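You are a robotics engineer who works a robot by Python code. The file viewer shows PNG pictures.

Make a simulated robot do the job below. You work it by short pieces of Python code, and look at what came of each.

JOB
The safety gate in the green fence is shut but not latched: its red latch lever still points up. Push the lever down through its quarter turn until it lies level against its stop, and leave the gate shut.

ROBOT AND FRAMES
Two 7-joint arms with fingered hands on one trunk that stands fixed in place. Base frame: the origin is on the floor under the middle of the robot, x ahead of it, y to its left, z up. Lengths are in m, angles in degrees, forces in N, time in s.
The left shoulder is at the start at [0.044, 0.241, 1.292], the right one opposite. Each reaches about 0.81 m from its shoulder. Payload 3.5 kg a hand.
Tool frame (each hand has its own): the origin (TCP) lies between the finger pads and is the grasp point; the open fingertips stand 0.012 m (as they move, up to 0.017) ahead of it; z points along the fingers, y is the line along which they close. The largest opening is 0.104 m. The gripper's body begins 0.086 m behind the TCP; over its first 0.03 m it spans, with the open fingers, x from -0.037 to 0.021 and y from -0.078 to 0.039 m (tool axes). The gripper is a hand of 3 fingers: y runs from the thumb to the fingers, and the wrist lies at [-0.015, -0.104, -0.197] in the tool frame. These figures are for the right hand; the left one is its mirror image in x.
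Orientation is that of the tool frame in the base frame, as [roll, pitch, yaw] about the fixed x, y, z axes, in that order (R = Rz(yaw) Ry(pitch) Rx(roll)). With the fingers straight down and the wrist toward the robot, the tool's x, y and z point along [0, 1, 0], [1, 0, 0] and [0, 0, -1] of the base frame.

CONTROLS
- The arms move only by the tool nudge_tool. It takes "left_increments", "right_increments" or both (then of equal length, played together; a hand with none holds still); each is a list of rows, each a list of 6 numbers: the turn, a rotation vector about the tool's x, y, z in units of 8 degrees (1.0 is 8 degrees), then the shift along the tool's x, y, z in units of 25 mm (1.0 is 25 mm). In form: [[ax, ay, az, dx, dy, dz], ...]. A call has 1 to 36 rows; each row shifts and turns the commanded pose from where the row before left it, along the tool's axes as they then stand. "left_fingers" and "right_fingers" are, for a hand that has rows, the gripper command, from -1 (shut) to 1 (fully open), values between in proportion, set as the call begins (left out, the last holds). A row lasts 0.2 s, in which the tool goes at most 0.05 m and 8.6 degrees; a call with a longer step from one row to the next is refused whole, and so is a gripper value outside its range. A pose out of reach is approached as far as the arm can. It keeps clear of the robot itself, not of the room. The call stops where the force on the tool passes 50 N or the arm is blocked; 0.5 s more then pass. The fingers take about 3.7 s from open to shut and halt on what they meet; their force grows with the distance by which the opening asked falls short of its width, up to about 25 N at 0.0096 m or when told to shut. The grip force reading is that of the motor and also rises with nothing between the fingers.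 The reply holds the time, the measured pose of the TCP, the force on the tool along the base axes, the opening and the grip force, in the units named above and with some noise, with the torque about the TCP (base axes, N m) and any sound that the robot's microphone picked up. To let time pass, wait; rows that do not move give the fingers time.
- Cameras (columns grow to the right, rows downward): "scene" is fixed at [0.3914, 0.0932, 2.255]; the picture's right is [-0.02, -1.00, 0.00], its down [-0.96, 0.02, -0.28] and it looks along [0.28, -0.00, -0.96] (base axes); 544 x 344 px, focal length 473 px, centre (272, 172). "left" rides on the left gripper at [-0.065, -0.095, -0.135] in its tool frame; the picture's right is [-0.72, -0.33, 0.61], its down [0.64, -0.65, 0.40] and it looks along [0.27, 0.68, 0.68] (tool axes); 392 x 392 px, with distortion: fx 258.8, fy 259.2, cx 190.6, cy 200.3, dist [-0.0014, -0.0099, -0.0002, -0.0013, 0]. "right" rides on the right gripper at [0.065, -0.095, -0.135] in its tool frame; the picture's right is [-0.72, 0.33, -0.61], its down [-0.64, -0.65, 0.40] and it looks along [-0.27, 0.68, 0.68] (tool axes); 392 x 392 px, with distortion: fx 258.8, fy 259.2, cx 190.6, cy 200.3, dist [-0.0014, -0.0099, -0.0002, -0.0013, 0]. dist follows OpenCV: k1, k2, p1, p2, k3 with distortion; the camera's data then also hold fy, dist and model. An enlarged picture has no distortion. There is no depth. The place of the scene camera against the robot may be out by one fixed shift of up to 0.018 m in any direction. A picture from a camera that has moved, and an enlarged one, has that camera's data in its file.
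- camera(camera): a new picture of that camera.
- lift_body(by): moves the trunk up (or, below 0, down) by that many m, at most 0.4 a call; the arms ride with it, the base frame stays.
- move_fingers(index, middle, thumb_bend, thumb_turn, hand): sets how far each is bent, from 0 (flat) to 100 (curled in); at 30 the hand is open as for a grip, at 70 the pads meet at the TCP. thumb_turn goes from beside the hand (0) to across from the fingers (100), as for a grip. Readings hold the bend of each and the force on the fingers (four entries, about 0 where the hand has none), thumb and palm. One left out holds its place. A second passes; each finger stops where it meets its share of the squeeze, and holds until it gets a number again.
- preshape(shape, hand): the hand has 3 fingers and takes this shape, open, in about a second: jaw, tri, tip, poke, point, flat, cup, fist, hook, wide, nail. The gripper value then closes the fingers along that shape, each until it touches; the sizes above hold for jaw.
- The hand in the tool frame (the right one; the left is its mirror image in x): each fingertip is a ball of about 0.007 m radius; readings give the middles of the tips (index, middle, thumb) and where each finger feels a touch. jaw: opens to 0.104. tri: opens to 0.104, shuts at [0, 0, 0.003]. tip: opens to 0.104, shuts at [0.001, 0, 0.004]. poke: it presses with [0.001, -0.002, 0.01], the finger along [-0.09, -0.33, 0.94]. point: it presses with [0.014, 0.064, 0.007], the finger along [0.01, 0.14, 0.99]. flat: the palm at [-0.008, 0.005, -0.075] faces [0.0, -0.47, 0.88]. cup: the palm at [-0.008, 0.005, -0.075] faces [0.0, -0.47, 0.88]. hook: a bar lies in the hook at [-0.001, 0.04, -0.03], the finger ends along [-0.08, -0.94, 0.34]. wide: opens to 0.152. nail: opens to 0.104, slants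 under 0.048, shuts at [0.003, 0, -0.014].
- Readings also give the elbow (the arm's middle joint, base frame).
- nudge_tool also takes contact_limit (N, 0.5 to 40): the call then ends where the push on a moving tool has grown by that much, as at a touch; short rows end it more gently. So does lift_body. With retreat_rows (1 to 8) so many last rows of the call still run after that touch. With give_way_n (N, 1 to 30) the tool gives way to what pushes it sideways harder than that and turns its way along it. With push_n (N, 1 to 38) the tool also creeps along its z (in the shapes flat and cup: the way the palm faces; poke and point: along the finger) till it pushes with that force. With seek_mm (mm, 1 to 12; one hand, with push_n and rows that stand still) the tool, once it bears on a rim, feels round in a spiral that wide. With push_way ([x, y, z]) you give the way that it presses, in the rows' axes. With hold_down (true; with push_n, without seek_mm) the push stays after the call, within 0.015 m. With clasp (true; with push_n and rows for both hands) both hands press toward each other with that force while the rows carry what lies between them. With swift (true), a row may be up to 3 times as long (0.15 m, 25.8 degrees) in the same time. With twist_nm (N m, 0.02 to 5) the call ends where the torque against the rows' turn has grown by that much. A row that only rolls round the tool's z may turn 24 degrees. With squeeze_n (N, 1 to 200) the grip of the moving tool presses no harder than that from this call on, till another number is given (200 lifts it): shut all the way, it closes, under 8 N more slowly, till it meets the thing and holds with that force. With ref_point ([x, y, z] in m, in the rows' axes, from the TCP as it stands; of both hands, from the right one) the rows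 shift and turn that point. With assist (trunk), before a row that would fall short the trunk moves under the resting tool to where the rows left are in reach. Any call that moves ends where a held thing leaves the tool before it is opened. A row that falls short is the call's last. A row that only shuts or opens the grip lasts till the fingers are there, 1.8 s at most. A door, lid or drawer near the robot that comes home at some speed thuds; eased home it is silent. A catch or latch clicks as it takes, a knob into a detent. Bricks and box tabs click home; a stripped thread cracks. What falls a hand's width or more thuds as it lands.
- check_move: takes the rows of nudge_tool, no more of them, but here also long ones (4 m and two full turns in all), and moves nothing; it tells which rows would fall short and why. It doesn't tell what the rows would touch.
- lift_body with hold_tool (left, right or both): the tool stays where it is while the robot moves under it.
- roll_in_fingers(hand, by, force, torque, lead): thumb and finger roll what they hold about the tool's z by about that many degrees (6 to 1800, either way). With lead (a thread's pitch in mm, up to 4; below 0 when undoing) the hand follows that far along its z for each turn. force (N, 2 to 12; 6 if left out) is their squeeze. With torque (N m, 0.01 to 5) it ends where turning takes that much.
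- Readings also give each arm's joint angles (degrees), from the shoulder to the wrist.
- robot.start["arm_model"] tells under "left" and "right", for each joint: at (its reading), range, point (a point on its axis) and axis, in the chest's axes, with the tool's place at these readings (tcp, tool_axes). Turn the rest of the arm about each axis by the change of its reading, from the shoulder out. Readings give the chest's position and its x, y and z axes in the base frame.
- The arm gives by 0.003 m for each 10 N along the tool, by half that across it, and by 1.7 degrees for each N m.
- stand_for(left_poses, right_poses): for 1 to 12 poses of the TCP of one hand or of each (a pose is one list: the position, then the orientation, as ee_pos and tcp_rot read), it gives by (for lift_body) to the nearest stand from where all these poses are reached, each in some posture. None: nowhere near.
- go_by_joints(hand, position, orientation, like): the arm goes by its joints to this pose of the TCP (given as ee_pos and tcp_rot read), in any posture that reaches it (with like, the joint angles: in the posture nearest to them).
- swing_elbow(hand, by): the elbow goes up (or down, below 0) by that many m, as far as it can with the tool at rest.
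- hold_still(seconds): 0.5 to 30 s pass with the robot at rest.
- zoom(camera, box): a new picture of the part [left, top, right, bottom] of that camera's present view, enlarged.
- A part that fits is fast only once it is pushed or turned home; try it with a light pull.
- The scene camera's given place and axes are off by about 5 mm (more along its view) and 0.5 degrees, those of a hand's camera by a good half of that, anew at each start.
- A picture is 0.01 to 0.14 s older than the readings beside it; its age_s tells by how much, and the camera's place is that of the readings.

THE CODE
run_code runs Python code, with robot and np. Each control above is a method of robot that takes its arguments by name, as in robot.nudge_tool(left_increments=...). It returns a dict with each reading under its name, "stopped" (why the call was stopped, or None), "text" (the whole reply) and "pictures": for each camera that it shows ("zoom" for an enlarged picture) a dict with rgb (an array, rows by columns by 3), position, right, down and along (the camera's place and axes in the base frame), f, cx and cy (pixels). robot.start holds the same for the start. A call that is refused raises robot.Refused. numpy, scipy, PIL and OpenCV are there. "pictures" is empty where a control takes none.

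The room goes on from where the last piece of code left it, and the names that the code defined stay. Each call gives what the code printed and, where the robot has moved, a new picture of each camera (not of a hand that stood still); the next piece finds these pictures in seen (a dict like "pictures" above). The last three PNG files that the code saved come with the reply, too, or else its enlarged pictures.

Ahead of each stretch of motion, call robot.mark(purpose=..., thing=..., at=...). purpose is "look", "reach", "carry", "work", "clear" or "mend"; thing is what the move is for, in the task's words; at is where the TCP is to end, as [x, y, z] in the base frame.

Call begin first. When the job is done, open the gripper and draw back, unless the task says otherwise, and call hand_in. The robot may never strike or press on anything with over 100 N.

Request:
begin()

```text
The code runs in /workdir/runs/start0.
time_s: 0.0
left_ee_pos: [0.4638, 0.294, 1.5676]
left_tcp_rot: [-179.9, 0.1, 90.0]
left_wrist_force: [-0.1, -0.1, -0.3]
left_torque: [0.02, -0.03, 0.04]
left_finger_gap: 0.1035
left_finger_force: 0.0
left_shape: jaw
left_bend: [30.0, 30.0, 30.0, 97.0]
left_finger forces: [0.1, 0.0, 0.1, 0.0, 0.0, 0.0]
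left_fingertips: [[-0.0055, 0.0573, 0.0034], [0.0104, 0.0587, 0.0039], [0.0008, -0.0589, 0.0023]]
left_joint angles: [144.1, 21.6, -67.4, 33.0, 73.2, -115.2, 10.1]
left_elbow: [0.2228, 0.3292, 1.5213]
right_ee_pos: [0.4012, -0.087, 1.6007]
right_tcp_rot: [179.9, 0.0, 90.0]
right_wrist_force: [0.2, -0.6, 0.6]
right_torque: [0.0, -0.02, 0.03]
right_finger_gap: 0.1037
right_finger_force: 0.1
right_shape: jaw
right_bend: [30.0, 30.0, 30.0, 97.0]
right_finger forces: [0.0, 0.0, 0.1, 0.0, 0.0, 0.1]
right_fingertips: [[0.0057, 0.0579, 0.0033], [-0.0116, 0.0593, 0.0044], [0.0002, -0.0592, 0.0025]]
right_joint angles: [156.4, -3.9, -83.5, 20.7, -84.8, 115.2, -152.7]
right_elbow: [0.179, -0.189, 1.559]
trunk travel left (down, up): [-0.388, 0.366]
chest position: [0.0237, 0.0005, 1.2945]
chest axes: [[0.9977, 0.0, -0.068], [0.0, 1.0, 0.0], [0.068, 0.0, 0.9977]]
at 0 s; pictures: scene, right, left
```

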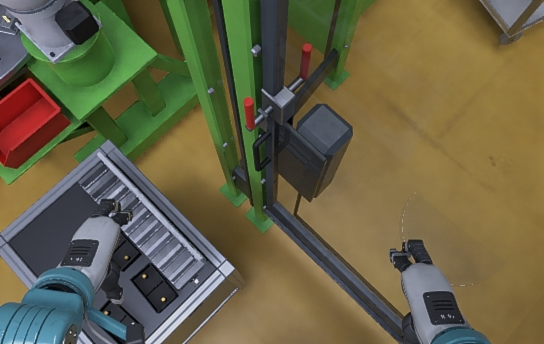

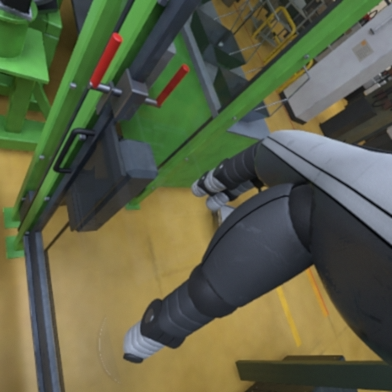

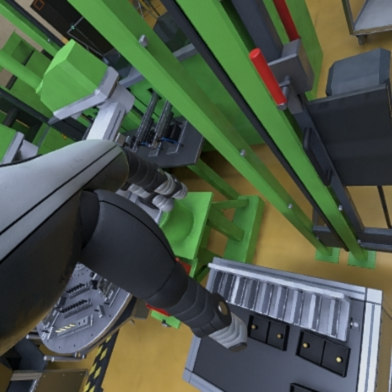

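```python
from PIL import Image
s=robot.start
print(s.keys())
for k,p in s['pictures'].items():
    print(k,{a:b for a,b in p.items() if a!='rgb'})
print(s['arm_model'])
Z={}
Z['scene']=robot.zoom(camera='scene',box=[220,30,360,190])['pictures']['zoom']
Z['right']=robot.zoom(camera='right',box=[60,20,210,170])['pictures']['zoom']
Z['left']=robot.zoom(camera='left',box=[220,0,392,172])['pictures']['zoom']
for k,p in Z.items():
    print(k,p['rgb'].shape,{a:b for a,b in p.items() if a!='rgb'})
    Image.fromarray(p['rgb']).save(k+'_z.png')
```

```text
dict_keys(['stopped', 'text', 'time_s', 'left_ee_pos', 'left_tcp_rot', 'left_wrist_force', 'left_torque', 'left_finger_gap', 'left_finger_force', 'left_shape', 'left_bend', 'left_finger forces', 'left_fingertips', 'left_joint angles', 'left_elbow', 'right_ee_pos', 'right_tcp_rot', 'right_wrist_force', 'right_torque', 'right_finger_gap', 'right_finger_force', 'right_shape', 'right_bend', 'right_finger forces', 'right_fingertips', 'right_joint angles', 'right_elbow', 'trunk travel left (down, up)', 'chest position', 'chest axes', 'pictures', 'arm_model'])
scene {'position': array([0.3914, 0.0932, 2.255 ]), 'right': array([-0.0158, -0.9999,  0.    ]), 'down': array([-0.9585,  0.0151, -0.2846]), 'along': array([ 0.2846, -0.0045, -0.9586]), 'f': 472.6, 'cx': 272.0, 'cy': 172.0, 'age_s': 0.053}
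right {'position': array([ 0.3047, -0.0226,  1.7356]), 'right': array([ 0.3263, -0.719 ,  0.6137]), 'down': array([-0.6517, -0.6414, -0.4049]), 'along': array([ 0.6847, -0.2678, -0.6779]), 'f': 258.8, 'cx': 190.6, 'cy': 200.3, 'fy': 259.2, 'dist': array([-0.0014, -0.0099, -0.0002, -0.0013,  0.    ]), 'model': 'radial', 'age_s': 0.024}
left {'position': array([0.3698, 0.2295, 1.7021]), 'right': array([-0.3268, -0.7195, -0.6128]), 'down': array([-0.6536,  0.6404, -0.4034]), 'along': array([ 0.6827,  0.2687, -0.6796]), 'f': 258.8, 'cx': 190.6, 'cy': 200.3, 'fy': 259.2, 'dist': array([-0.0014, -0.0099, -0.0002, -0.0013,  0.    ]), 'model': 'radial', 'age_s': 0.034}
{'left': {'at': [144.14, 21.65, -67.43, 32.99, 73.16, -115.17, 10.12], 'range': [[-66.0, 170.0], [-23.0, 147.0], [-147.0, 147.0], [2.0, 144.0], [-164.0, 164.0], [-115.0, 115.0], [-172.0, 172.0]], 'point': [[0.02, 0.1735, 0.0], [0.02, 0.2405, 0.0], [0.0693, 0.2739, 0.0682], [0.181, 0.3271, 0.2416], [0.2275, 0.3395, 0.3219], [0.3024, 0.3096, 0.4931], [0.3384, 0.3096, 0.4515]], 'axis': [[0.0, -1.0, 0.0], [-0.8105, 0.0, 0.5858], [-0.5445, -0.3689, -0.7533], [0.8313, -0.3568, -0.4261], [-0.3959, 0.1579, -0.9046], [-0.1325, -0.9846, -0.1139], [-0.654, 0.0005, 0.7565]], 'slides': [False, False, False, False, False, False, False], 'tcp': [0.4199, 0.2944, 0.3034], 'tool_axes': [[-0.0005, 1.0, -0.0011], [0.9977, 0.0006, 0.0671], [0.0671, -0.001, -0.9977]]}, 'right': {'at': [156.35, -3.94, -83.49, 20.68, -84.78, 115.16, -152.71], 'range': [[-66.0, 170.0], [-23.0, 147.0], [-147.0, 147.0], [2.0, 144.0], [-164.0, 164.0], [-115.0, 115.0], [-172.0, 172.0]], 'point': [[0.02, -0.1735, 0.0], [0.02, -0.2405, 0.0], [0.0562, -0.2343, 0.0827], [0.1369, -0.1913, 0.2751], [0.1737, -0.1803, 0.3605], [0.2358, -0.1019, 0.5212], [0.2719, -0.1019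, 0.4797]], 'axis': [[0.0, -1.0, 0.0], [0.916, 0.0, -0.4011], [0.4001, 0.0688, 0.9139], [-0.907, -0.1132, 0.4056], [0.328, 0.4143, 0.849], [-0.3455, 0.889, -0.3003], [0.6563, 0.0002, -0.7545]], 'slides': [False, False, False, False, False, False, False], 'tcp': [0.3538, -0.0867, 0.3318], 'tool_axes': [[0.0004, 1.0, 0.0007], [0.9975, -0.0005, 0.0701], [0.0701, 0.0006, -0.9975]]}}
scene (344, 544, 3) {'position': array([0.3914, 0.0932, 2.255 ]), 'right': array([-0.0158, -0.9999,  0.    ]), 'down': array([-0.9585,  0.0151, -0.2846]), 'along': array([ 0.2846, -0.0045, -0.9586]), 'f': 1016.0, 'cx': 233.3, 'cy': 305.3, 'age_s': 0.053}
right (392, 392, 3) {'position': array([ 0.3047, -0.0226,  1.7356]), 'right': array([ 0.3263, -0.719 ,  0.6137]), 'down': array([-0.6517, -0.6414, -0.4049]), 'along': array([ 0.6847, -0.2678, -0.6779]), 'f': 673.8, 'cx': 340.8, 'cy': 470.7, 'age_s': 0.024}
left (392, 392, 3) {'position': array([0.3698, 0.2295, 1.7021]), 'right': array([-0.3268, -0.7195, -0.6128]), 'down': array([-0.6536,  0.6404, -0.4034]), 'along': array([ 0.6827,  0.2687, -0.6796]), 'f': 575.5, 'cx': -65.6, 'cy': 453.9, 'age_s': 0.034}
at 0 s; pictures: scene_z.png, right_z.png, left_z.png
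```

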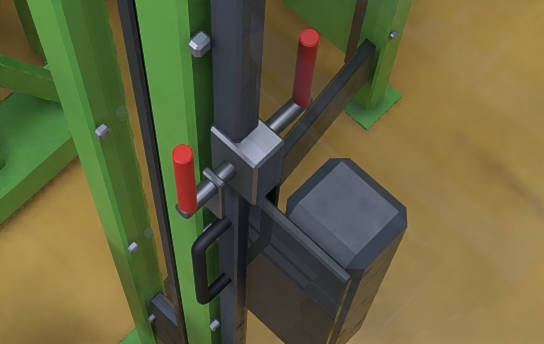

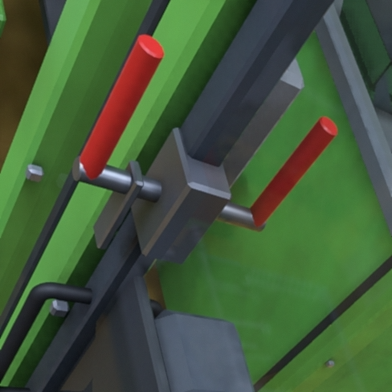

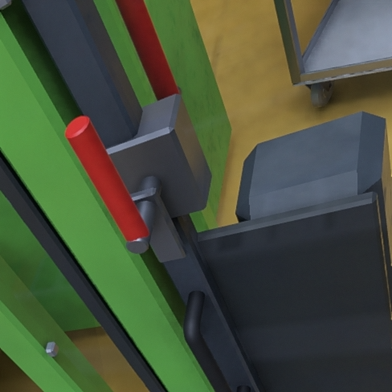

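```python
def ray(p,u,v):
    d=p['along']+p['right']*(u-p['cx'])/p['f']+p['down']*(v-p['cy'])/p.get('fy',p['f'])
    return np.array(p['position']),d/np.linalg.norm(d)
def tri(obs):
    A=np.zeros((3,3));b=np.zeros(3);R=[]
    for p,u,v in obs:
        o,d=ray(p,u,v);M=np.eye(3)-np.outer(d,d);A+=M;b+=M@o;R.append((o,M))
    x=np.linalg.solve(A,b)
    return x.round(4),[round(float(np.linalg.norm(M@(x-o))),4) for o,M in R]
def proj(p,x):
    d=np.array(x)-p['position'];z=d@p['along']
    return np.array([p['cx']+p['f']*(d@p['right'])/z,p['cy']+p.get('fy',p['f'])*(d@p['down'])/z])
def onz(p,u,v,z):
    o,d=ray(p,u,v);return o+d*(z-o[2])/d[2]
print('near top',tri([(Z['scene'],182,152),(Z['right'],151,46),(Z['left'],78,127)]))
print('near base',tri([(Z['scene'],186,211),(Z['right'],88,171),(Z['left'],138,240)]))
print('far top',tri([(Z['scene'],310,36),(Z['right'],328,126)]))
print('far base',tri([(Z['scene'],300,102),(Z['right'],257,220)]))
print('shaft at box',tri([(Z['scene'],229,169),(Z['right'],157,192),(Z['left'],152,186)]))
P=s['pictures']
for uv in [(270,208),(410,335),(260,222),(233,195),(337,80)]:
    print(uv,onz(P['scene'],*uv,0),onz(P['scene'],*uv,0.15))
Z2={}
Z2['scene']=robot.zoom(camera='scene',box=[235,80,305,140])['pictures']['zoom']
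Z2['right']=robot.zoom(camera='right',box=[85,60,155,130])['pictures']['zoom']
Z2['left']=robot.zoom(camera='left',box=[245,40,325,120])['pictures']['zoom']
for k,p in Z2.items():
    im=Image.fromarray(p['rgb']);im.resize((im.width*2,im.height*2),Image.LANCZOS).save(k+'_z.png')
```

```text
near top (array([0.7567, 0.1273, 1.4669]), [0.0055, 0.0028, 0.0075])
near base (array([0.7513, 0.1284, 1.3536]), [0.0045, 0.0005, 0.0044])
far top (array([0.8719, 0.0185, 1.4653]), [0.0004, 0.0004])
far base (array([0.8685, 0.0178, 1.3511]), [0.0021, 0.0021])
shaft at box (array([0.7942, 0.0868, 1.351 ]), [0.005, 0.0009, 0.0057])
(270, 208) [0.87828087 0.09522827 0.        ] [0.84589411 0.09509336 0.15      ]
(410, 335) [ 0.28342378 -0.52832451  0.        ] [ 0.29060623 -0.48698142  0.15      ]
(260, 222) [0.81013211 0.14448598 0.        ] [0.78227854 0.1410745  0.15      ]
(233, 195) [0.94620822 0.2758094  0.        ] [0.90930301 0.26366244 0.15      ]
(337, 80) [ 1.56238533 -0.26872638  0.        ] [ 1.48449273 -0.24465146  0.15      ]
at 0 s; pictures: scene_z.png, right_z.png, left_z.png
```

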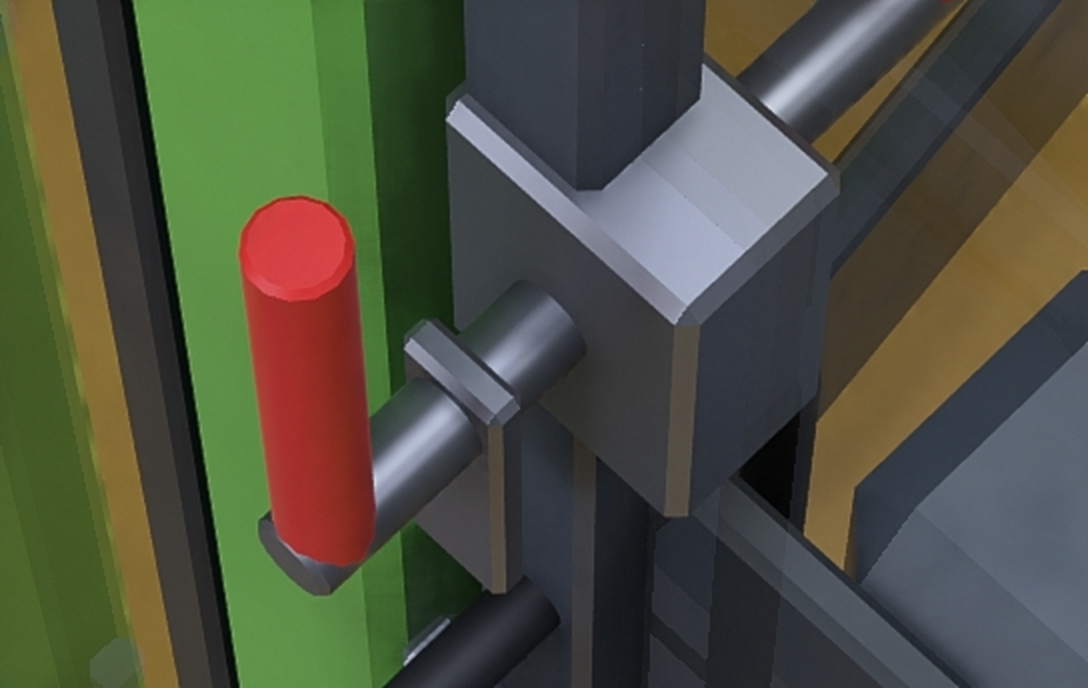

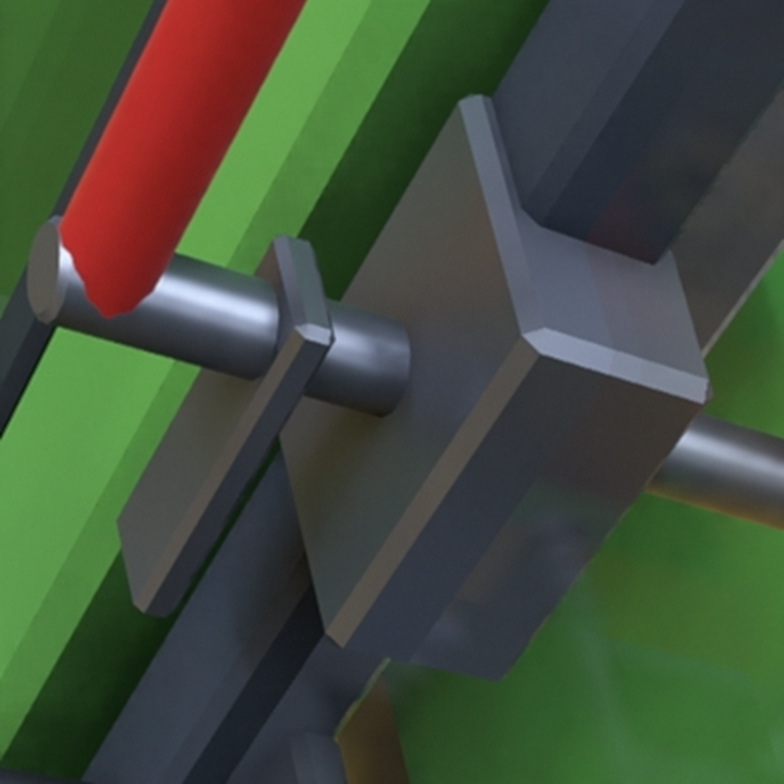

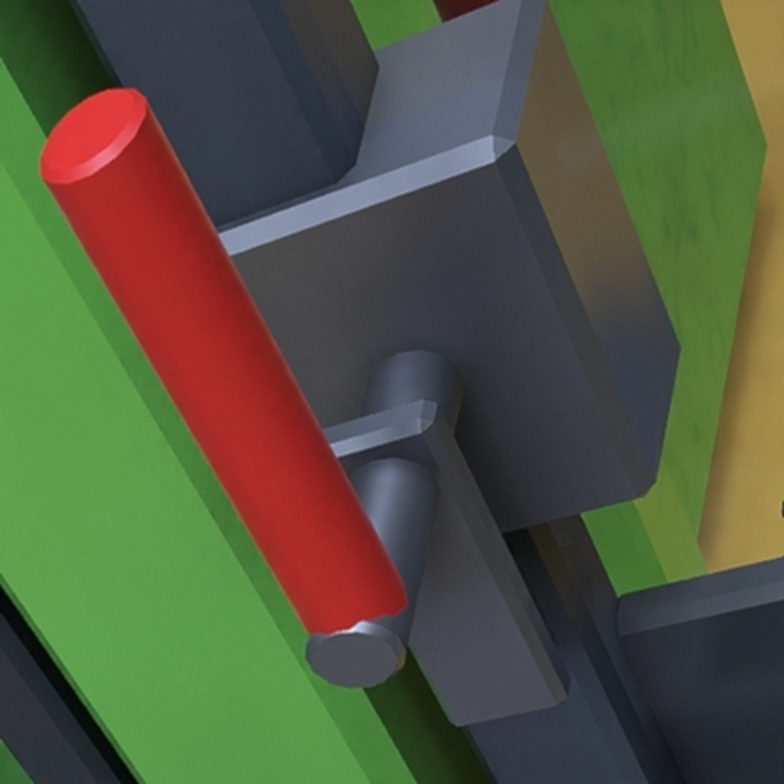

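```python
def h(p,u,v): return (p,(u+.5)/2-.5,(v+.5)/2-.5)
S,Rr,L=Z2['scene'],Z2['right'],Z2['left']
F={
'top':[h(S,297,245),(Z['right'],151,46),h(L,94,134)],
'shaft_end':[h(S,293,557),h(Rr,44,270),h(L,355,657)],
'box_tr':[h(S,686,318),h(Rr,536,342),h(L,503,150)],
'box_br':[h(S,676,515),h(Rr,338,642),h(L,647,492)],
'box_tl':[h(S,455,110),h(Rr,473,100)],
'box_tr_back':[h(S,833,178),h(Rr,708,392),(Z['left'],179,95)],
'tongue_tr':[h(S,502,418),h(Rr,314,334),h(L,428,412)],
'tongue_br':[h(S,503,590),h(Rr,150,612),h(L,564,701)],
'tongue_tl':[h(S,418,335),h(Rr,288,240)],
'far_top':[(Z['scene'],310,36),(Z['right'],328,126)],
}
for k,o in F.items(): print(k,tri(o), tri(o[1:]) if len(o)>2 else '')
Z3={}
Z3['scene']=robot.zoom(camera='scene',box=[190,110,350,240])['pictures']['zoom']
Z3['right']=robot.zoom(camera='right',box=[0,0,260,260])['pictures']['zoom']
Z3['left']=robot.zoom(camera='left',box=[130,0,392,262])['pictures']['zoom']
for k,p in Z3.items():
    im=Image.fromarray(p['rgb']);im.resize((im.width*2,im.height*2),Image.LANCZOS).save(k+'_z.png')
```

```text
top (array([0.7556, 0.1271, 1.4677]), [0.0049, 0.0025, 0.0067]) (array([0.741 , 0.1251, 1.4747]), [0.0018, 0.0018])
shaft_end (array([0.7494, 0.1334, 1.3509]), [0.005, 0.0024, 0.0058]) (array([0.7361, 0.1312, 1.3606]), [0.0003, 0.0003])
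box_tr (array([0.7759, 0.0634, 1.394 ]), [0.0046, 0.0013, 0.0057]) (array([0.7646, 0.0628, 1.4006]), [0.0017, 0.0017])
box_br (array([0.7751, 0.0634, 1.3074]), [0.0045, 0.0007, 0.005]) (array([0.7655, 0.0625, 1.3146]), [0.0011, 0.0011])
box_tl (array([0.8205, 0.1062, 1.3924]), [0.0001, 0.0001]) 
box_tr_back (array([0.8016, 0.0374, 1.3943]), [0.0046, 0.0016, 0.0061]) (array([0.7893, 0.0375, 1.4012]), [0.0022, 0.0022])
tongue_tr (array([0.7702, 0.0953, 1.3653]), [0.0047, 0.0012, 0.0053]) (array([0.7591, 0.0939, 1.3726]), [0.0008, 0.0008])
tongue_br (array([0.7705, 0.096 , 1.2825]), [0.0046, 0.0005, 0.005]) (array([0.7611, 0.0944, 1.2901]), [0.0011, 0.0011])
tongue_tl (array([0.7923, 0.1141, 1.3597]), [0.0005, 0.0005]) 
far_top (array([0.8719, 0.0185, 1.4653]), [0.0004, 0.0004])
at 0 s; pictures: scene_z.png, right_z.png, left_z.png
```

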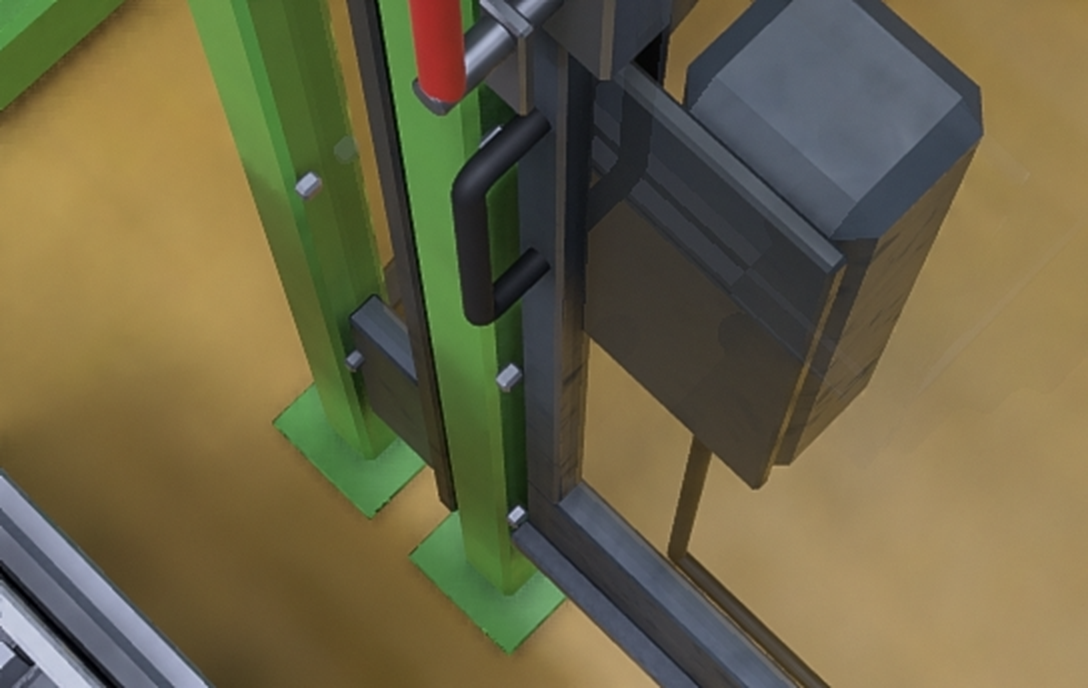

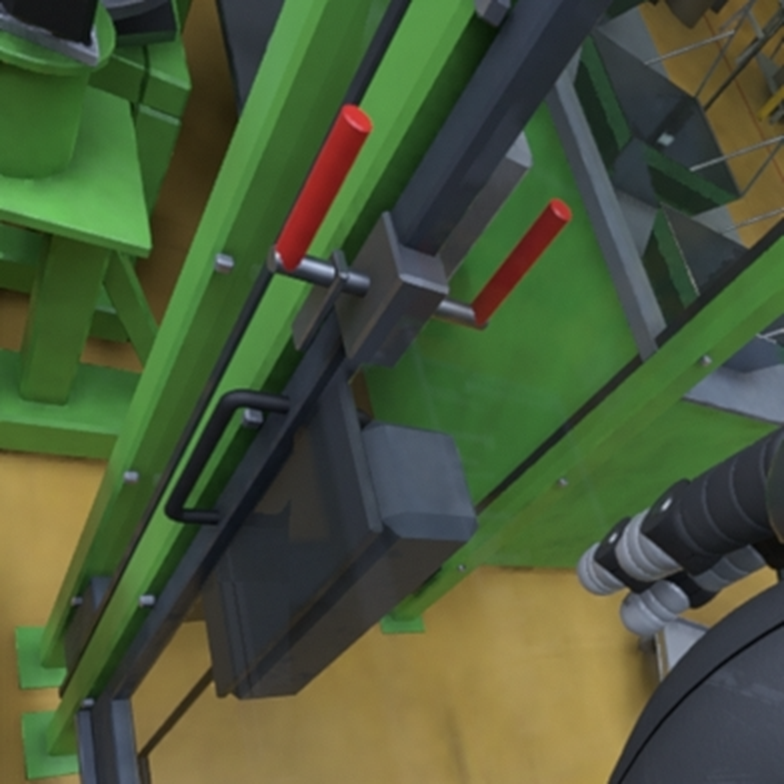

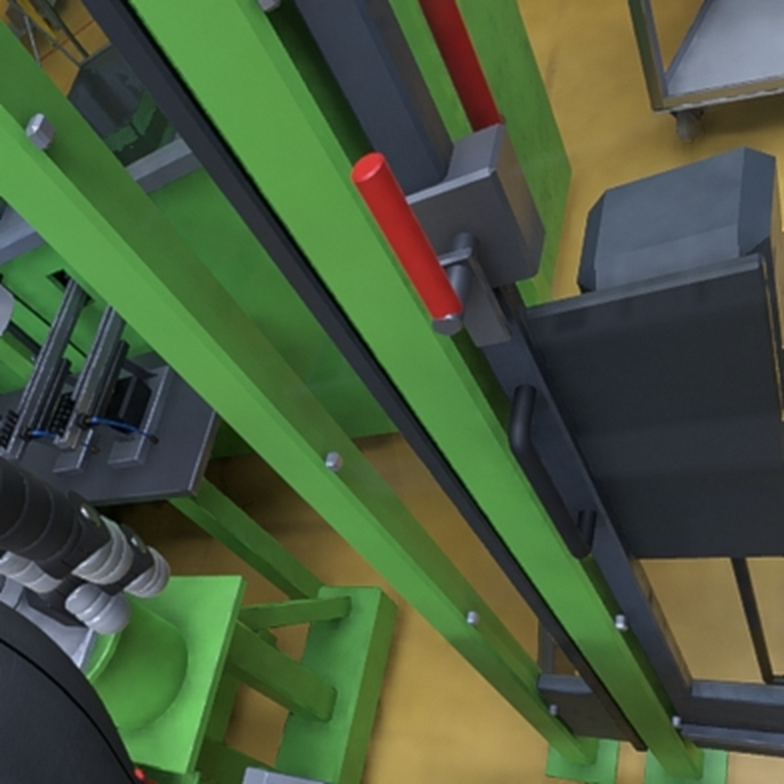

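```python
from scipy.spatial.transform import Rotation as Rot, Slerp
print('table corner',tri([(P['scene'],108,141),(P['left'],214,259)]), tri([(P['scene'],226,263),(P['left'],381,290)]))
up=np.array([0,0,1.])
def frame(az):
    n=np.array([np.cos(np.radians(az)),np.sin(np.radians(az)),0]);return n,np.cross(n,up)
n,g=frame(-44.0)
C=np.array([0.748,0.126,1.356])
def pose(th,r=0.085,yoff=0.0,zoff=-0.012):
    # lever at angle th from upright; lever axis lies at tool (y=yoff,z=zoff)
    t=np.radians(th);e=up*np.cos(t)+g*np.sin(t);tan=-up*np.sin(t)+g*np.cos(t)
    R=np.column_stack([-e,-tan,n])
    return C+r*e-R@np.array([0,yoff,zoff]),R
def cur(r): return np.array(r['left_ee_pos']),Rot.from_euler('xyz',r['left_tcp_rot'],degrees=True).as_matrix()
def rows(p0,R0,poses):
    out=[]
    for p,R in poses:
        out.append(list(Rot.from_matrix(R0.T@R).as_rotvec(degrees=True)/8)+list(R0.T@(p-p0)/0.025));p0,R0=p,R
    return [[float(v) for v in r] for r in out]
def line(a,b,N,ease=True):
    sl=Slerp([0,1],Rot.from_matrix([a[1],b[1]]));o=[]
    for i in range(1,N+1):
        t=i/N
        if ease:t=0.5*t+0.5*(3*t*t-2*t**3)
        t=min(t,1)
        o.append((a[0]+(b[0]-a[0])*t,sl(t).as_matrix()))
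    return o
pre=pose(0,zoff=0.08)
print(n,g,pre,np.linalg.det(pre[1]))
path=line(cur(s),pre,18)+[pose(0)]+[pose(t,yoff=0.02) for t in range(0,100,10)]+[pose(90,zoff=0.12)]
r=robot.check_move(left_increments=rows(*cur(s),path));print(r['text'])
def pl(p): return [float(v) for v in list(p[0])+list(Rot.from_matrix(p[1]).as_euler('xyz',degrees=True))]
print(robot.stand_for(left_poses=[pl(pre),pl(pose(1)),pl(pose(45,yoff=.02)),pl(pose(92,yoff=.02))])['text'])
```

```text
table corner (array([0.9658, 0.6448, 0.7266]), [0.0036, 0.0036]) (array([0.5129, 0.212 , 0.9292]), [0.013, 0.013])
[ 0.7193398  -0.69465837  0.        ] [-0.69465837 -0.7193398   0.        ] (array([0.69045282, 0.18157267, 1.441     ]), array([[-0.        ,  0.69465837,  0.7193398 ],
       [-0.        ,  0.7193398 , -0.69465837],
       [-1.        , -0.        ,  0.        ]])) 1.0
left hand would fall short: row 28, 29, 30 (row 28: joint 7 at its end (1 is at the shoulder); short by 0.015 m and 10.0 degrees; another posture of the arm reaches the last pose; with assist the robot looks for a place from which the rows are in reach)
left fingertips at the last pose, as now bent (base frame): [[0.601, 0.142, 1.414], [0.614, 0.154, 1.415], [0.605, 0.147, 1.297]]
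solution.py:74: UserWarning: Gimbal lock detected. Setting third angle to zero since it is not possible to uniquely determine all angles.
by: -0.1
at 0 s; pictures: scene
```

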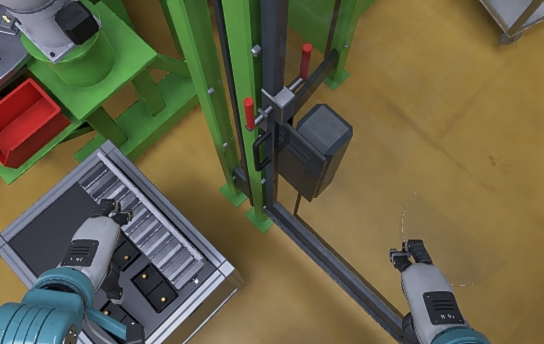

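```python
import warnings;warnings.filterwarnings('ignore')
from scipy.optimize import least_squares
M=s['arm_model']['left']
cp=np.array(s['chest position']);cR=np.array(s['chest axes']).T
rng=np.array(M['range'])
def fk(q):
    Rm=np.eye(3);t=np.zeros(3);pts=[]
    for i in range(7):
        a=np.array(M['axis'][i]);a/=np.linalg.norm(a);p=np.array(M['point'][i])
        pts.append(cp+cR@(Rm@p+t))
        Ri=Rot.from_rotvec(a*np.radians(q[i]-M['at'][i])).as_matrix()
        t=t+Rm@(p-Ri@p);Rm=Rm@Ri
    return cp+cR@(Rm@np.array(M['tcp'])+t),cR@Rm@np.array(M['tool_axes']).T,np.array(pts)
print(fk(M['at']))
def ik(ps,q0,w=0.0003):
    def f(q):
        p,R,_=fk(q)
        return np.r_[(p-ps[0])*10,Rot.from_matrix(R.T@ps[1]).as_rotvec()*2,(q-q0)*w]
    o=least_squares(f,np.clip(q0,rng[:,0]+.1,rng[:,1]-.1),bounds=(rng[:,0],rng[:,1]))
    return o.x,np.linalg.norm(o.fun[:6])
q=np.array(M['at'])
for i,ps in enumerate(path):
    q,e=ik(ps,q);print(i+1,q.round(0),round(e,3),fk(q)[2][3].round(2),fk(q)[2][5].round(2))
```

```text
(array([0.46326543, 0.2949    , 1.56864898]), array([[-5.7365000e-04,  9.9996809e-01, -8.9793000e-04],
       [ 1.0000000e+00,  6.0000000e-04, -1.0000000e-03],
       [-1.0634700e-03, -8.9793000e-04, -9.9996809e-01]]), array([[0.043654  , 0.174     , 1.29314   ],
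       [0.043654  , 0.241     , 1.29314   ],
       [0.09747821, 0.2744    , 1.35783074],
       [0.2207125 , 0.3276    , 1.52323632],
       [0.27256595, 0.34      , 1.60018963],
       [0.35893528, 0.3101    , 1.76590267],
       [0.39202368, 0.3101    , 1.72195035]]))
1 [ 142.   24.  -66.   37.   74. -114.   15.] 0.0 [0.23 0.34 1.52] [0.36 0.31 1.76]
2 [ 140.   26.  -64.   41.   75. -112.   20.] 0.0 [0.23 0.35 1.51] [0.37 0.32 1.75]
3 [ 137.   28.  -63.   46.   76. -110.   26.] 0.0 [0.24 0.36 1.49] [0.37 0.32 1.74]
4 [ 134.   31.  -61.   51.   77. -107.   33.] 0.0 [0.24 0.37 1.48] [0.37 0.33 1.72]
5 [ 131.   33.  -59.   56.   77. -103.   40.] 0.0 [0.25 0.39 1.46] [0.38 0.33 1.7 ]
6 [127.  36. -58.  62.  77. -98.  47.] 0.0 [0.25 0.4  1.45] [0.39 0.33 1.68]
7 [123.  38. -56.  67.  77. -93.  54.] 0.0 [0.26 0.41 1.43] [0.39 0.33 1.66]
8 [119.  40. -55.  72.  76. -88.  61.] 0.0 [0.26 0.42 1.41] [0.4  0.33 1.64]
9 [115.  42. -54.  77.  74. -82.  69.] 0.0 [0.26 0.43 1.39] [0.4  0.33 1.61]
10 [110.  43. -53.  81.  70. -76.  76.] 0.0 [0.26 0.43 1.38] [0.41 0.32 1.59]
11 [106.  44. -53.  85.  66. -71.  85.] 0.0 [0.27 0.43 1.36] [0.42 0.32 1.56]
12 [102.  44. -52.  87.  61. -66.  93.] 0.0 [0.27 0.43 1.34] [0.43 0.31 1.54]
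13 [ 98.  44. -52.  89.  55. -62. 101.] 0.0 [0.28 0.43 1.33] [0.44 0.3  1.51]
14 [ 95.  42. -51.  91.  48. -58. 109.] 0.0 [0.28 0.43 1.31] [0.45 0.28 1.49]
15 [ 91.  41. -51.  91.  41. -56. 117.] 0.0 [0.29 0.42 1.3 ] [0.45 0.27 1.47]
16 [ 88.  39. -50.  91.  34. -54. 123.] 0.0 [0.29 0.41 1.29] [0.46 0.26 1.45]
17 [ 86.  37. -49.  90.  28. -53. 128.] 0.0 [0.3  0.4  1.28] [0.47 0.25 1.44]
18 [ 84.  35. -48.  90.  23. -53. 132.] 0.0 [0.3  0.4  1.27] [0.48 0.24 1.43]
19 [ 90.  18. -52.  65.  18. -44. 132.] 0.0 [0.34 0.31 1.29] [0.54 0.18 1.43]
20 [ 89.  18. -52.  70.  15. -48. 134.] 0.0 [0.34 0.31 1.29] [0.53 0.17 1.43]
21 [ 86.  19. -53.  74.   6. -45. 134.] 0.0 [0.34 0.32 1.27] [0.52 0.16 1.4 ]
22 [ 83.  20. -54.  77.  -4. -41. 135.] 0.0 [0.33 0.32 1.26] [0.52 0.15 1.38]
23 [ 80.  21. -55.  79. -15. -37. 135.] 0.0 [0.33 0.33 1.24] [0.52 0.15 1.35]
24 [ 77.  21. -54.  79. -27. -31. 136.] 0.0 [0.33 0.33 1.22] [0.52 0.15 1.33]
25 [ 73.  21. -52.  79. -42. -25. 139.] 0.0 [0.32 0.33 1.21] [0.52 0.16 1.31]
26 [ 69.  19. -47.  76. -64. -17. 148.] 0.001 [0.32 0.32 1.19] [0.53 0.17 1.28]
27 [ 72.  23. -57.  73. -90. -21. 172.] 0.012 [0.32 0.33 1.2 ] [0.54 0.18 1.26]
28 [ 78.  26. -70.  73. -90. -29. 172.] 0.127 [0.32 0.35 1.22] [0.54 0.18 1.25]
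29 [ 85.  28. -86.  72. -90. -38. 172.] 0.221 [0.32 0.36 1.25] [0.54 0.19 1.24]
30 [ 82.  53. -82.  99. -90. -37. 172.] 0.118 [0.24 0.46 1.26] [0.46 0.29 1.25]
at 0 s; pictures: none, as the robot has not moved
```

```python
def pose(th,r=0.088,yoff=0.0,zoff=-0.012,r0=0,r1=75,p0=5,p1=15):
    t=np.radians(th);e=up*np.cos(t)+g*np.sin(t)
    a=np.radians(r0+(r1-r0)*th/90);ea=up*np.cos(a)+g*np.sin(a);ta=-up*np.sin(a)+g*np.cos(a)
    R=Rot.from_rotvec(-g*np.radians(p0+(p1-p0)*th/90)).as_matrix()@np.column_stack([-ea,-ta,n])
    return C+r*e-R@np.array([0,yoff,zoff]),R
for kw in [dict(r1=60,p0=0,p1=0),dict(r1=70,p0=10,p1=10),dict(r1=75,p0=10,p1=15),dict(r1=90,p0=10,p1=20),dict(r1=60,p0=10,p1=10)]:
    pre=pose(0,zoff=0.08,**kw)
    path=line(cur(s),pre,16)+[pose(0,**kw)]+[pose(t,yoff=0.015,**kw) for t in range(0,110,10)]+[pose(90,zoff=0.12,**kw)]
    r=robot.check_move(left_increments=rows(*cur(s),path));print(kw,r['text'],pre[1][:,2])
    q=np.array(M['at'])
    for i,ps in enumerate(path):
        q,e=ik(ps,q)
        if i in(15,16,22,26,27,28):print('  ',i+1,q.round(0),round(e,3),fk(q)[2][3].round(2),fk(q)[2][5].round(2))
```

```text
{'r1': 60, 'p0': 0, 'p1': 0} every row is in reach
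left fingertips at the last pose, as now bent (base frame): [[0.619, 0.162, 1.409], [0.631, 0.172, 1.402], [0.582, 0.124, 1.305]] [ 0.7193398  -0.69465837  0.        ]
   16 [ 84.  35. -48.  89.  24. -53. 132.] 0.0 [0.3  0.39 1.27] [0.48 0.24 1.43]
   17 [ 90.  18. -51.  65.  18. -44. 131.] 0.0 [0.34 0.31 1.29] [0.54 0.18 1.43]
   23 [ 78.  21. -56.  83. -21. -38. 136.] 0.0 [0.33 0.33 1.23] [0.5  0.14 1.33]
   27 [ 67.  21. -54.  78. -72. -24. 158.] 0.0 [0.31 0.33 1.18] [0.52 0.16 1.25]
   28 [ 67.  22. -57.  74. -90. -25. 172.] 0.011 [0.31 0.33 1.18] [0.53 0.17 1.23]
   29 [ 67.  49. -61. 107. -55. -33. 156.] 0.001 [0.24 0.45 1.21] [0.43 0.25 1.26]
{'r1': 70, 'p0': 10, 'p1': 10} every row is in reach
left fingertips at the last pose, as now bent (base frame): [[0.621, 0.147, 1.432], [0.633, 0.158, 1.427], [0.583, 0.136, 1.322]] [ 0.70841141 -0.68410495 -0.17364818]
   16 [ 95.  34. -54.  84.  36. -59. 123.] 0.0 [0.31 0.39 1.31] [0.48 0.24 1.48]
   17 [ 97.  18. -58.  61.  31. -50. 122.] 0.0 [0.34 0.31 1.33] [0.54 0.18 1.46]
   23 [ 85.  26. -64.  84.  -5. -38. 125.] 0.0 [0.32 0.35 1.26] [0.5  0.15 1.36]
   27 [ 67.  23. -48.  80. -49.  -9. 124.] 0.0 [0.31 0.34 1.18] [0.52 0.18 1.27]
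   28 [ 60.  16. -34.  75. -54.   5. 111.] 0.0 [0.3  0.31 1.15] [0.53 0.2  1.25]
   29 [ 66.  49. -49. 107. -24. -16. 115.] 0.0 [0.24 0.45 1.21] [0.43 0.28 1.31]
{'r1': 75, 'p0': 10, 'p1': 15} every row is in reach
left fingertips at the last pose, as now bent (base frame): [[0.623, 0.138, 1.442], [0.635, 0.15, 1.439], [0.584, 0.142, 1.332]] [ 0.70841141 -0.68410495 -0.17364818]
   16 [ 95.  34. -54.  84.  36. -59. 123.] 0.0 [0.31 0.39 1.31] [0.48 0.24 1.48]
   17 [ 97.  18. -58.  61.  31. -50. 122.] 0.0 [0.34 0.31 1.33] [0.54 0.18 1.46]
   23 [ 87.  27. -65.  84.  -2. -36. 120.] 0.0 [0.32 0.35 1.27] [0.5  0.16 1.37]
   27 [ 73.  27. -55.  79. -35.  -7. 113.] 0.0 [0.31 0.36 1.21] [0.52 0.2  1.29]
   28 [ 68.  24. -47.  75. -40.   4. 105.] 0.0 [0.31 0.34 1.19] [0.54 0.21 1.27]
   29 [ 77.  53. -60. 105. -16. -14. 111.] 0.0 [0.24 0.47 1.25] [0.44 0.29 1.34]
{'r1': 90, 'p0': 10, 'p1': 20} every row is in reach
left fingertips at the last pose, as now bent (base frame): [[0.618, 0.122, 1.451], [0.631, 0.133, 1.451], [0.593, 0.154, 1.341]] [ 0.70841141 -0.68410495 -0.17364818]
   16 [ 95.  34. -54.  84.  36. -59. 123.] 0.0 [0.31 0.39 1.31] [0.48 0.24 1.48]
   17 [ 97.  18. -58.  61.  31. -50. 122.] 0.0 [0.34 0.31 1.33] [0.54 0.18 1.46]
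   23 [ 88.  29. -67.  82.  -1. -30. 114.] 0.0 [0.32 0.36 1.28] [0.51 0.17 1.36]
   27 [ 78.  29. -59.  73. -26.   6.  97.] 0.0 [0.31 0.36 1.23] [0.54 0.22 1.31]
   28 [ 77.  27. -56.  67. -29.  18.  89.] 0.0 [0.32 0.36 1.23] [0.56 0.24 1.3 ]
   29 [ 89.  54. -69.  98. -15.   1. 104.] 0.0 [0.24 0.47 1.28] [0.46 0.31 1.37]
{'r1': 60, 'p0': 10, 'p1': 10} every row is in reach
left fingertips at the last pose, as now bent (base frame): [[0.628, 0.154, 1.429], [0.638, 0.165, 1.421], [0.577, 0.129, 1.326]] [ 0.70841141 -0.68410495 -0.17364818]
   16 [ 95.  34. -54.  84.  36. -59. 123.] 0.0 [0.31 0.39 1.31] [0.48 0.24 1.48]
   17 [ 97.  18. -58.  61.  31. -50. 122.] 0.0 [0.34 0.31 1.33] [0.54 0.18 1.46]
   23 [ 86.  25. -64.  84.  -1. -42. 126.] 0.0 [0.33 0.35 1.27] [0.5  0.15 1.37]
   27 [ 73.  26. -59.  83. -38. -22. 129.] 0.0 [0.31 0.35 1.21] [0.51 0.17 1.28]
   28 [ 67.  24. -51.  80. -52. -13. 131.] 0.0 [0.31 0.34 1.18] [0.52 0.18 1.26]
   29 [ 74.  52. -60. 110. -22. -28. 127.] 0.0 [0.24 0.46 1.24] [0.42 0.26 1.31]
at 0 s; pictures: scene
```

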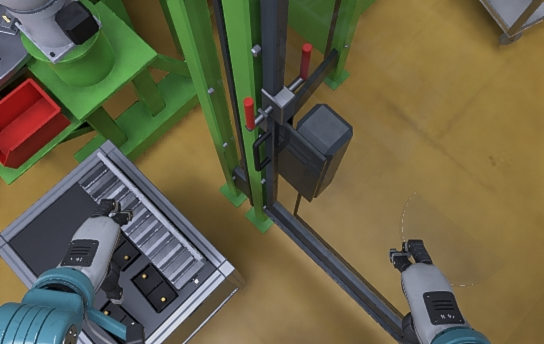

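```python
kw=dict(r1=70,p0=10,p1=10)
pre=pose(0,zoff=0.08,yoff=0.005,**kw)
robot.mark(purpose='reach',thing='red latch lever',at=[float(v) for v in pre[0]])
r=robot.nudge_tool(left_increments=rows(*cur(s),line(cur(s),pre,16)),left_fingers=0.15)
print(r['text']);r_pre=r
Lp=robot.camera(camera='left')['pictures']['left']
Image.fromarray(Lp['rgb']).resize((1176,1176),Image.LANCZOS).save('l.png')
print(proj(Lp,C),proj(Lp,C+0.115*up))
```

```text
time_s: 3.6
left_ee_pos: [0.6855, 0.1794, 1.4578]
left_tcp_rot: [179.7, 79.8, 135.3]
left_wrist_force: [0.0, 0.2, 0.8]
left_torque: [0.03, 0.01, 0.02]
left_finger_gap: 0.0585
left_finger_force: 0.2
left_shape: jaw
left_bend: [47.0, 47.0, 47.0, 100.0]
left_finger forces: [0.0, 0.0, 0.0, 0.0, 0.0, 0.0]
left_fingertips: [[-0.0057, 0.0358, 0.0039], [0.0109, 0.0367, 0.0038], [0.0001, -0.0368, 0.0027]]
left_joint angles: [95.2, 35.0, -54.7, 85.0, 36.6, -59.6, 123.4]
left_elbow: [0.3043, 0.3942, 1.3176]
right_ee_pos: [0.4015, -0.0872, 1.6005]
right_tcp_rot: [179.9, 0.0, 90.0]
right_wrist_force: [-0.9, 0.9, 0.3]
right_torque: [0.0, -0.04, 0.0]
right_finger_gap: 0.1037
right_finger_force: 0.0
right_shape: jaw
right_bend: [30.0, 30.0, 30.0, 97.0]
right_finger forces: [0.0, 0.0, 0.0, 0.0, 0.0, 0.1]
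right_fingertips: [[0.0057, 0.0579, 0.0033], [-0.0116, 0.0593, 0.0044], [0.0002, -0.0592, 0.0025]]
right_joint angles: [156.4, -4.2, -83.5, 20.2, -84.8, 115.2, -153.0]
right_elbow: [0.1802, -0.1897, 1.5598]
left joints allow a turn about the tool's z of: [130.0, -80.0]
trunk travel left (down, up): [-0.388, 0.366]
chest position: [0.024, 0.0004, 1.2942]
chest axes: [[0.9977, 0.0, -0.0684], [0.0, 1.0, 0.0001], [0.0684, -0.0001, 0.9977]]
[191.11711559 321.1554067 ] [271.42568606 251.06790481]
at 4 s; pictures: scene, left, l.png
```

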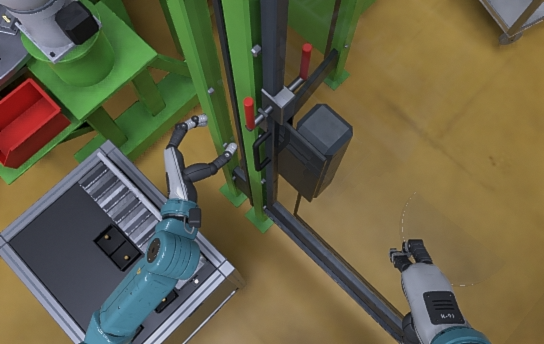

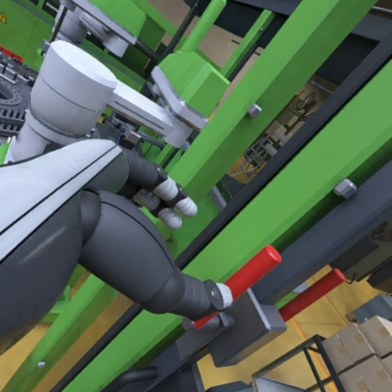

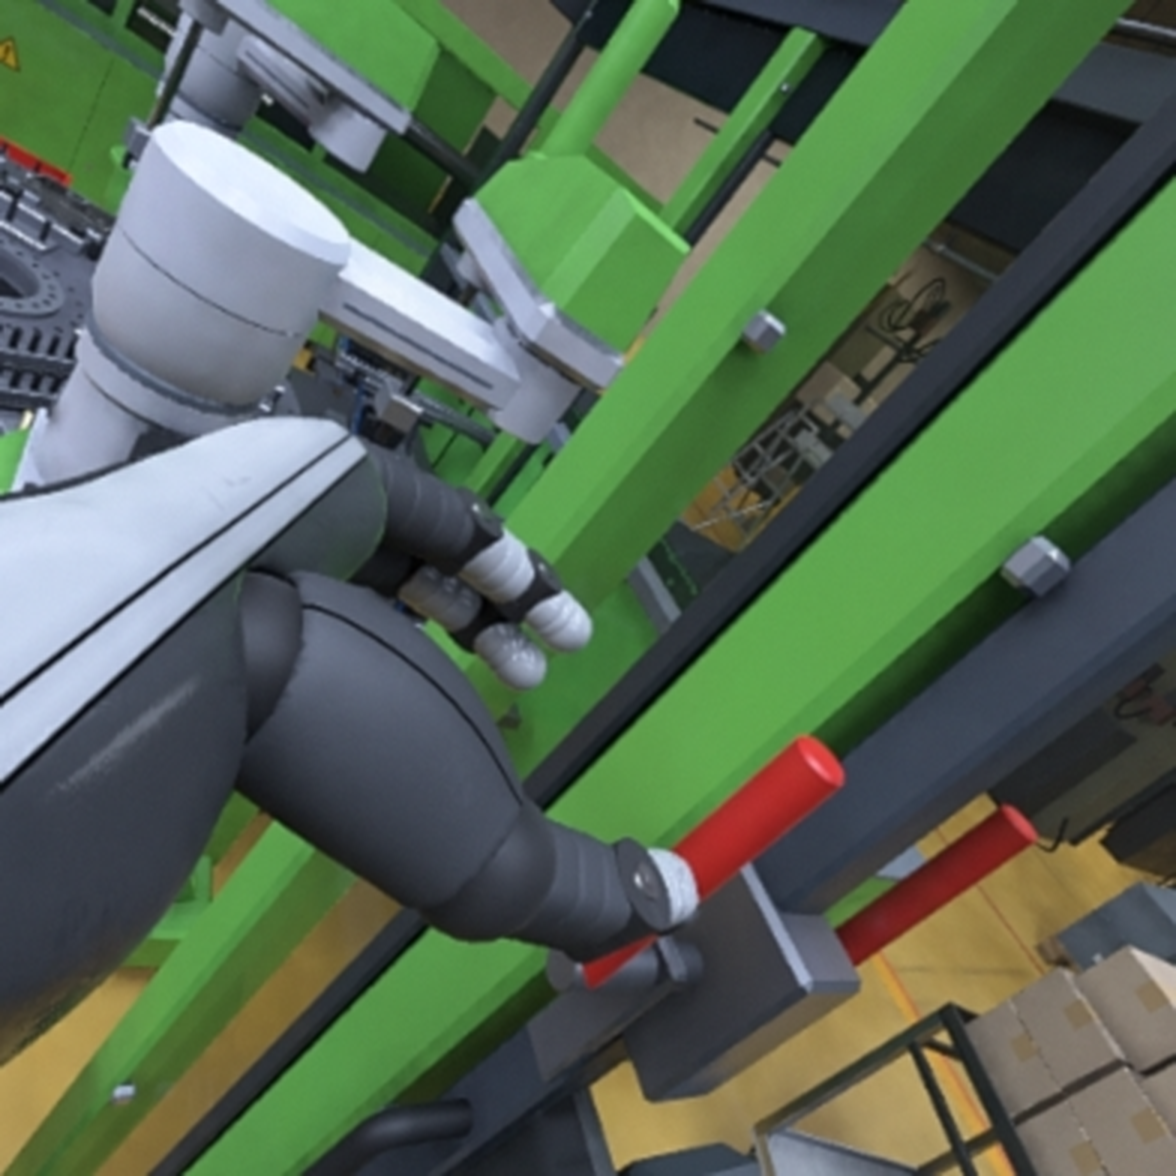

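```python
Z4={}
Z4['left']=robot.zoom(camera='left',box=[170,220,350,392])['pictures']['zoom']
Z4['scene']=robot.zoom(camera='scene',box=[155,85,300,190])['pictures']['zoom']
Z4['right']=robot.zoom(camera='right',box=[0,0,170,170])['pictures']['zoom']
for k,p in Z4.items():
    im=Image.fromarray(p['rgb']);im.resize((im.width*2,im.height*2),Image.LANCZOS).save(k+'_z.png')
p,R=cur(r)
tips=[p+R@np.array(t) for t in r['left_fingertips']]
for t in tips: print(t,proj(Z4['scene'],t)*2,proj(Z4['right'],t)*2,proj(Lp,t)*3)
```

```text
[0.71401015 0.20158071 1.46275249] [422.63614758 271.15446468] [308.72412419  48.53065719] [565.02493269 630.77736797]
[0.71248011 0.20436024 1.44643338] [420.03141937 298.39910117] [285.86215449  84.62745915] [518.26142452 668.22781423]
[0.66163638 0.15126293 1.45718934] [606.24160034 455.59870774] [329.15784327 215.81051751] [659.67086657 903.71513535]
at 4 s; pictures: left_z.png, scene_z.png, right_z.png
```

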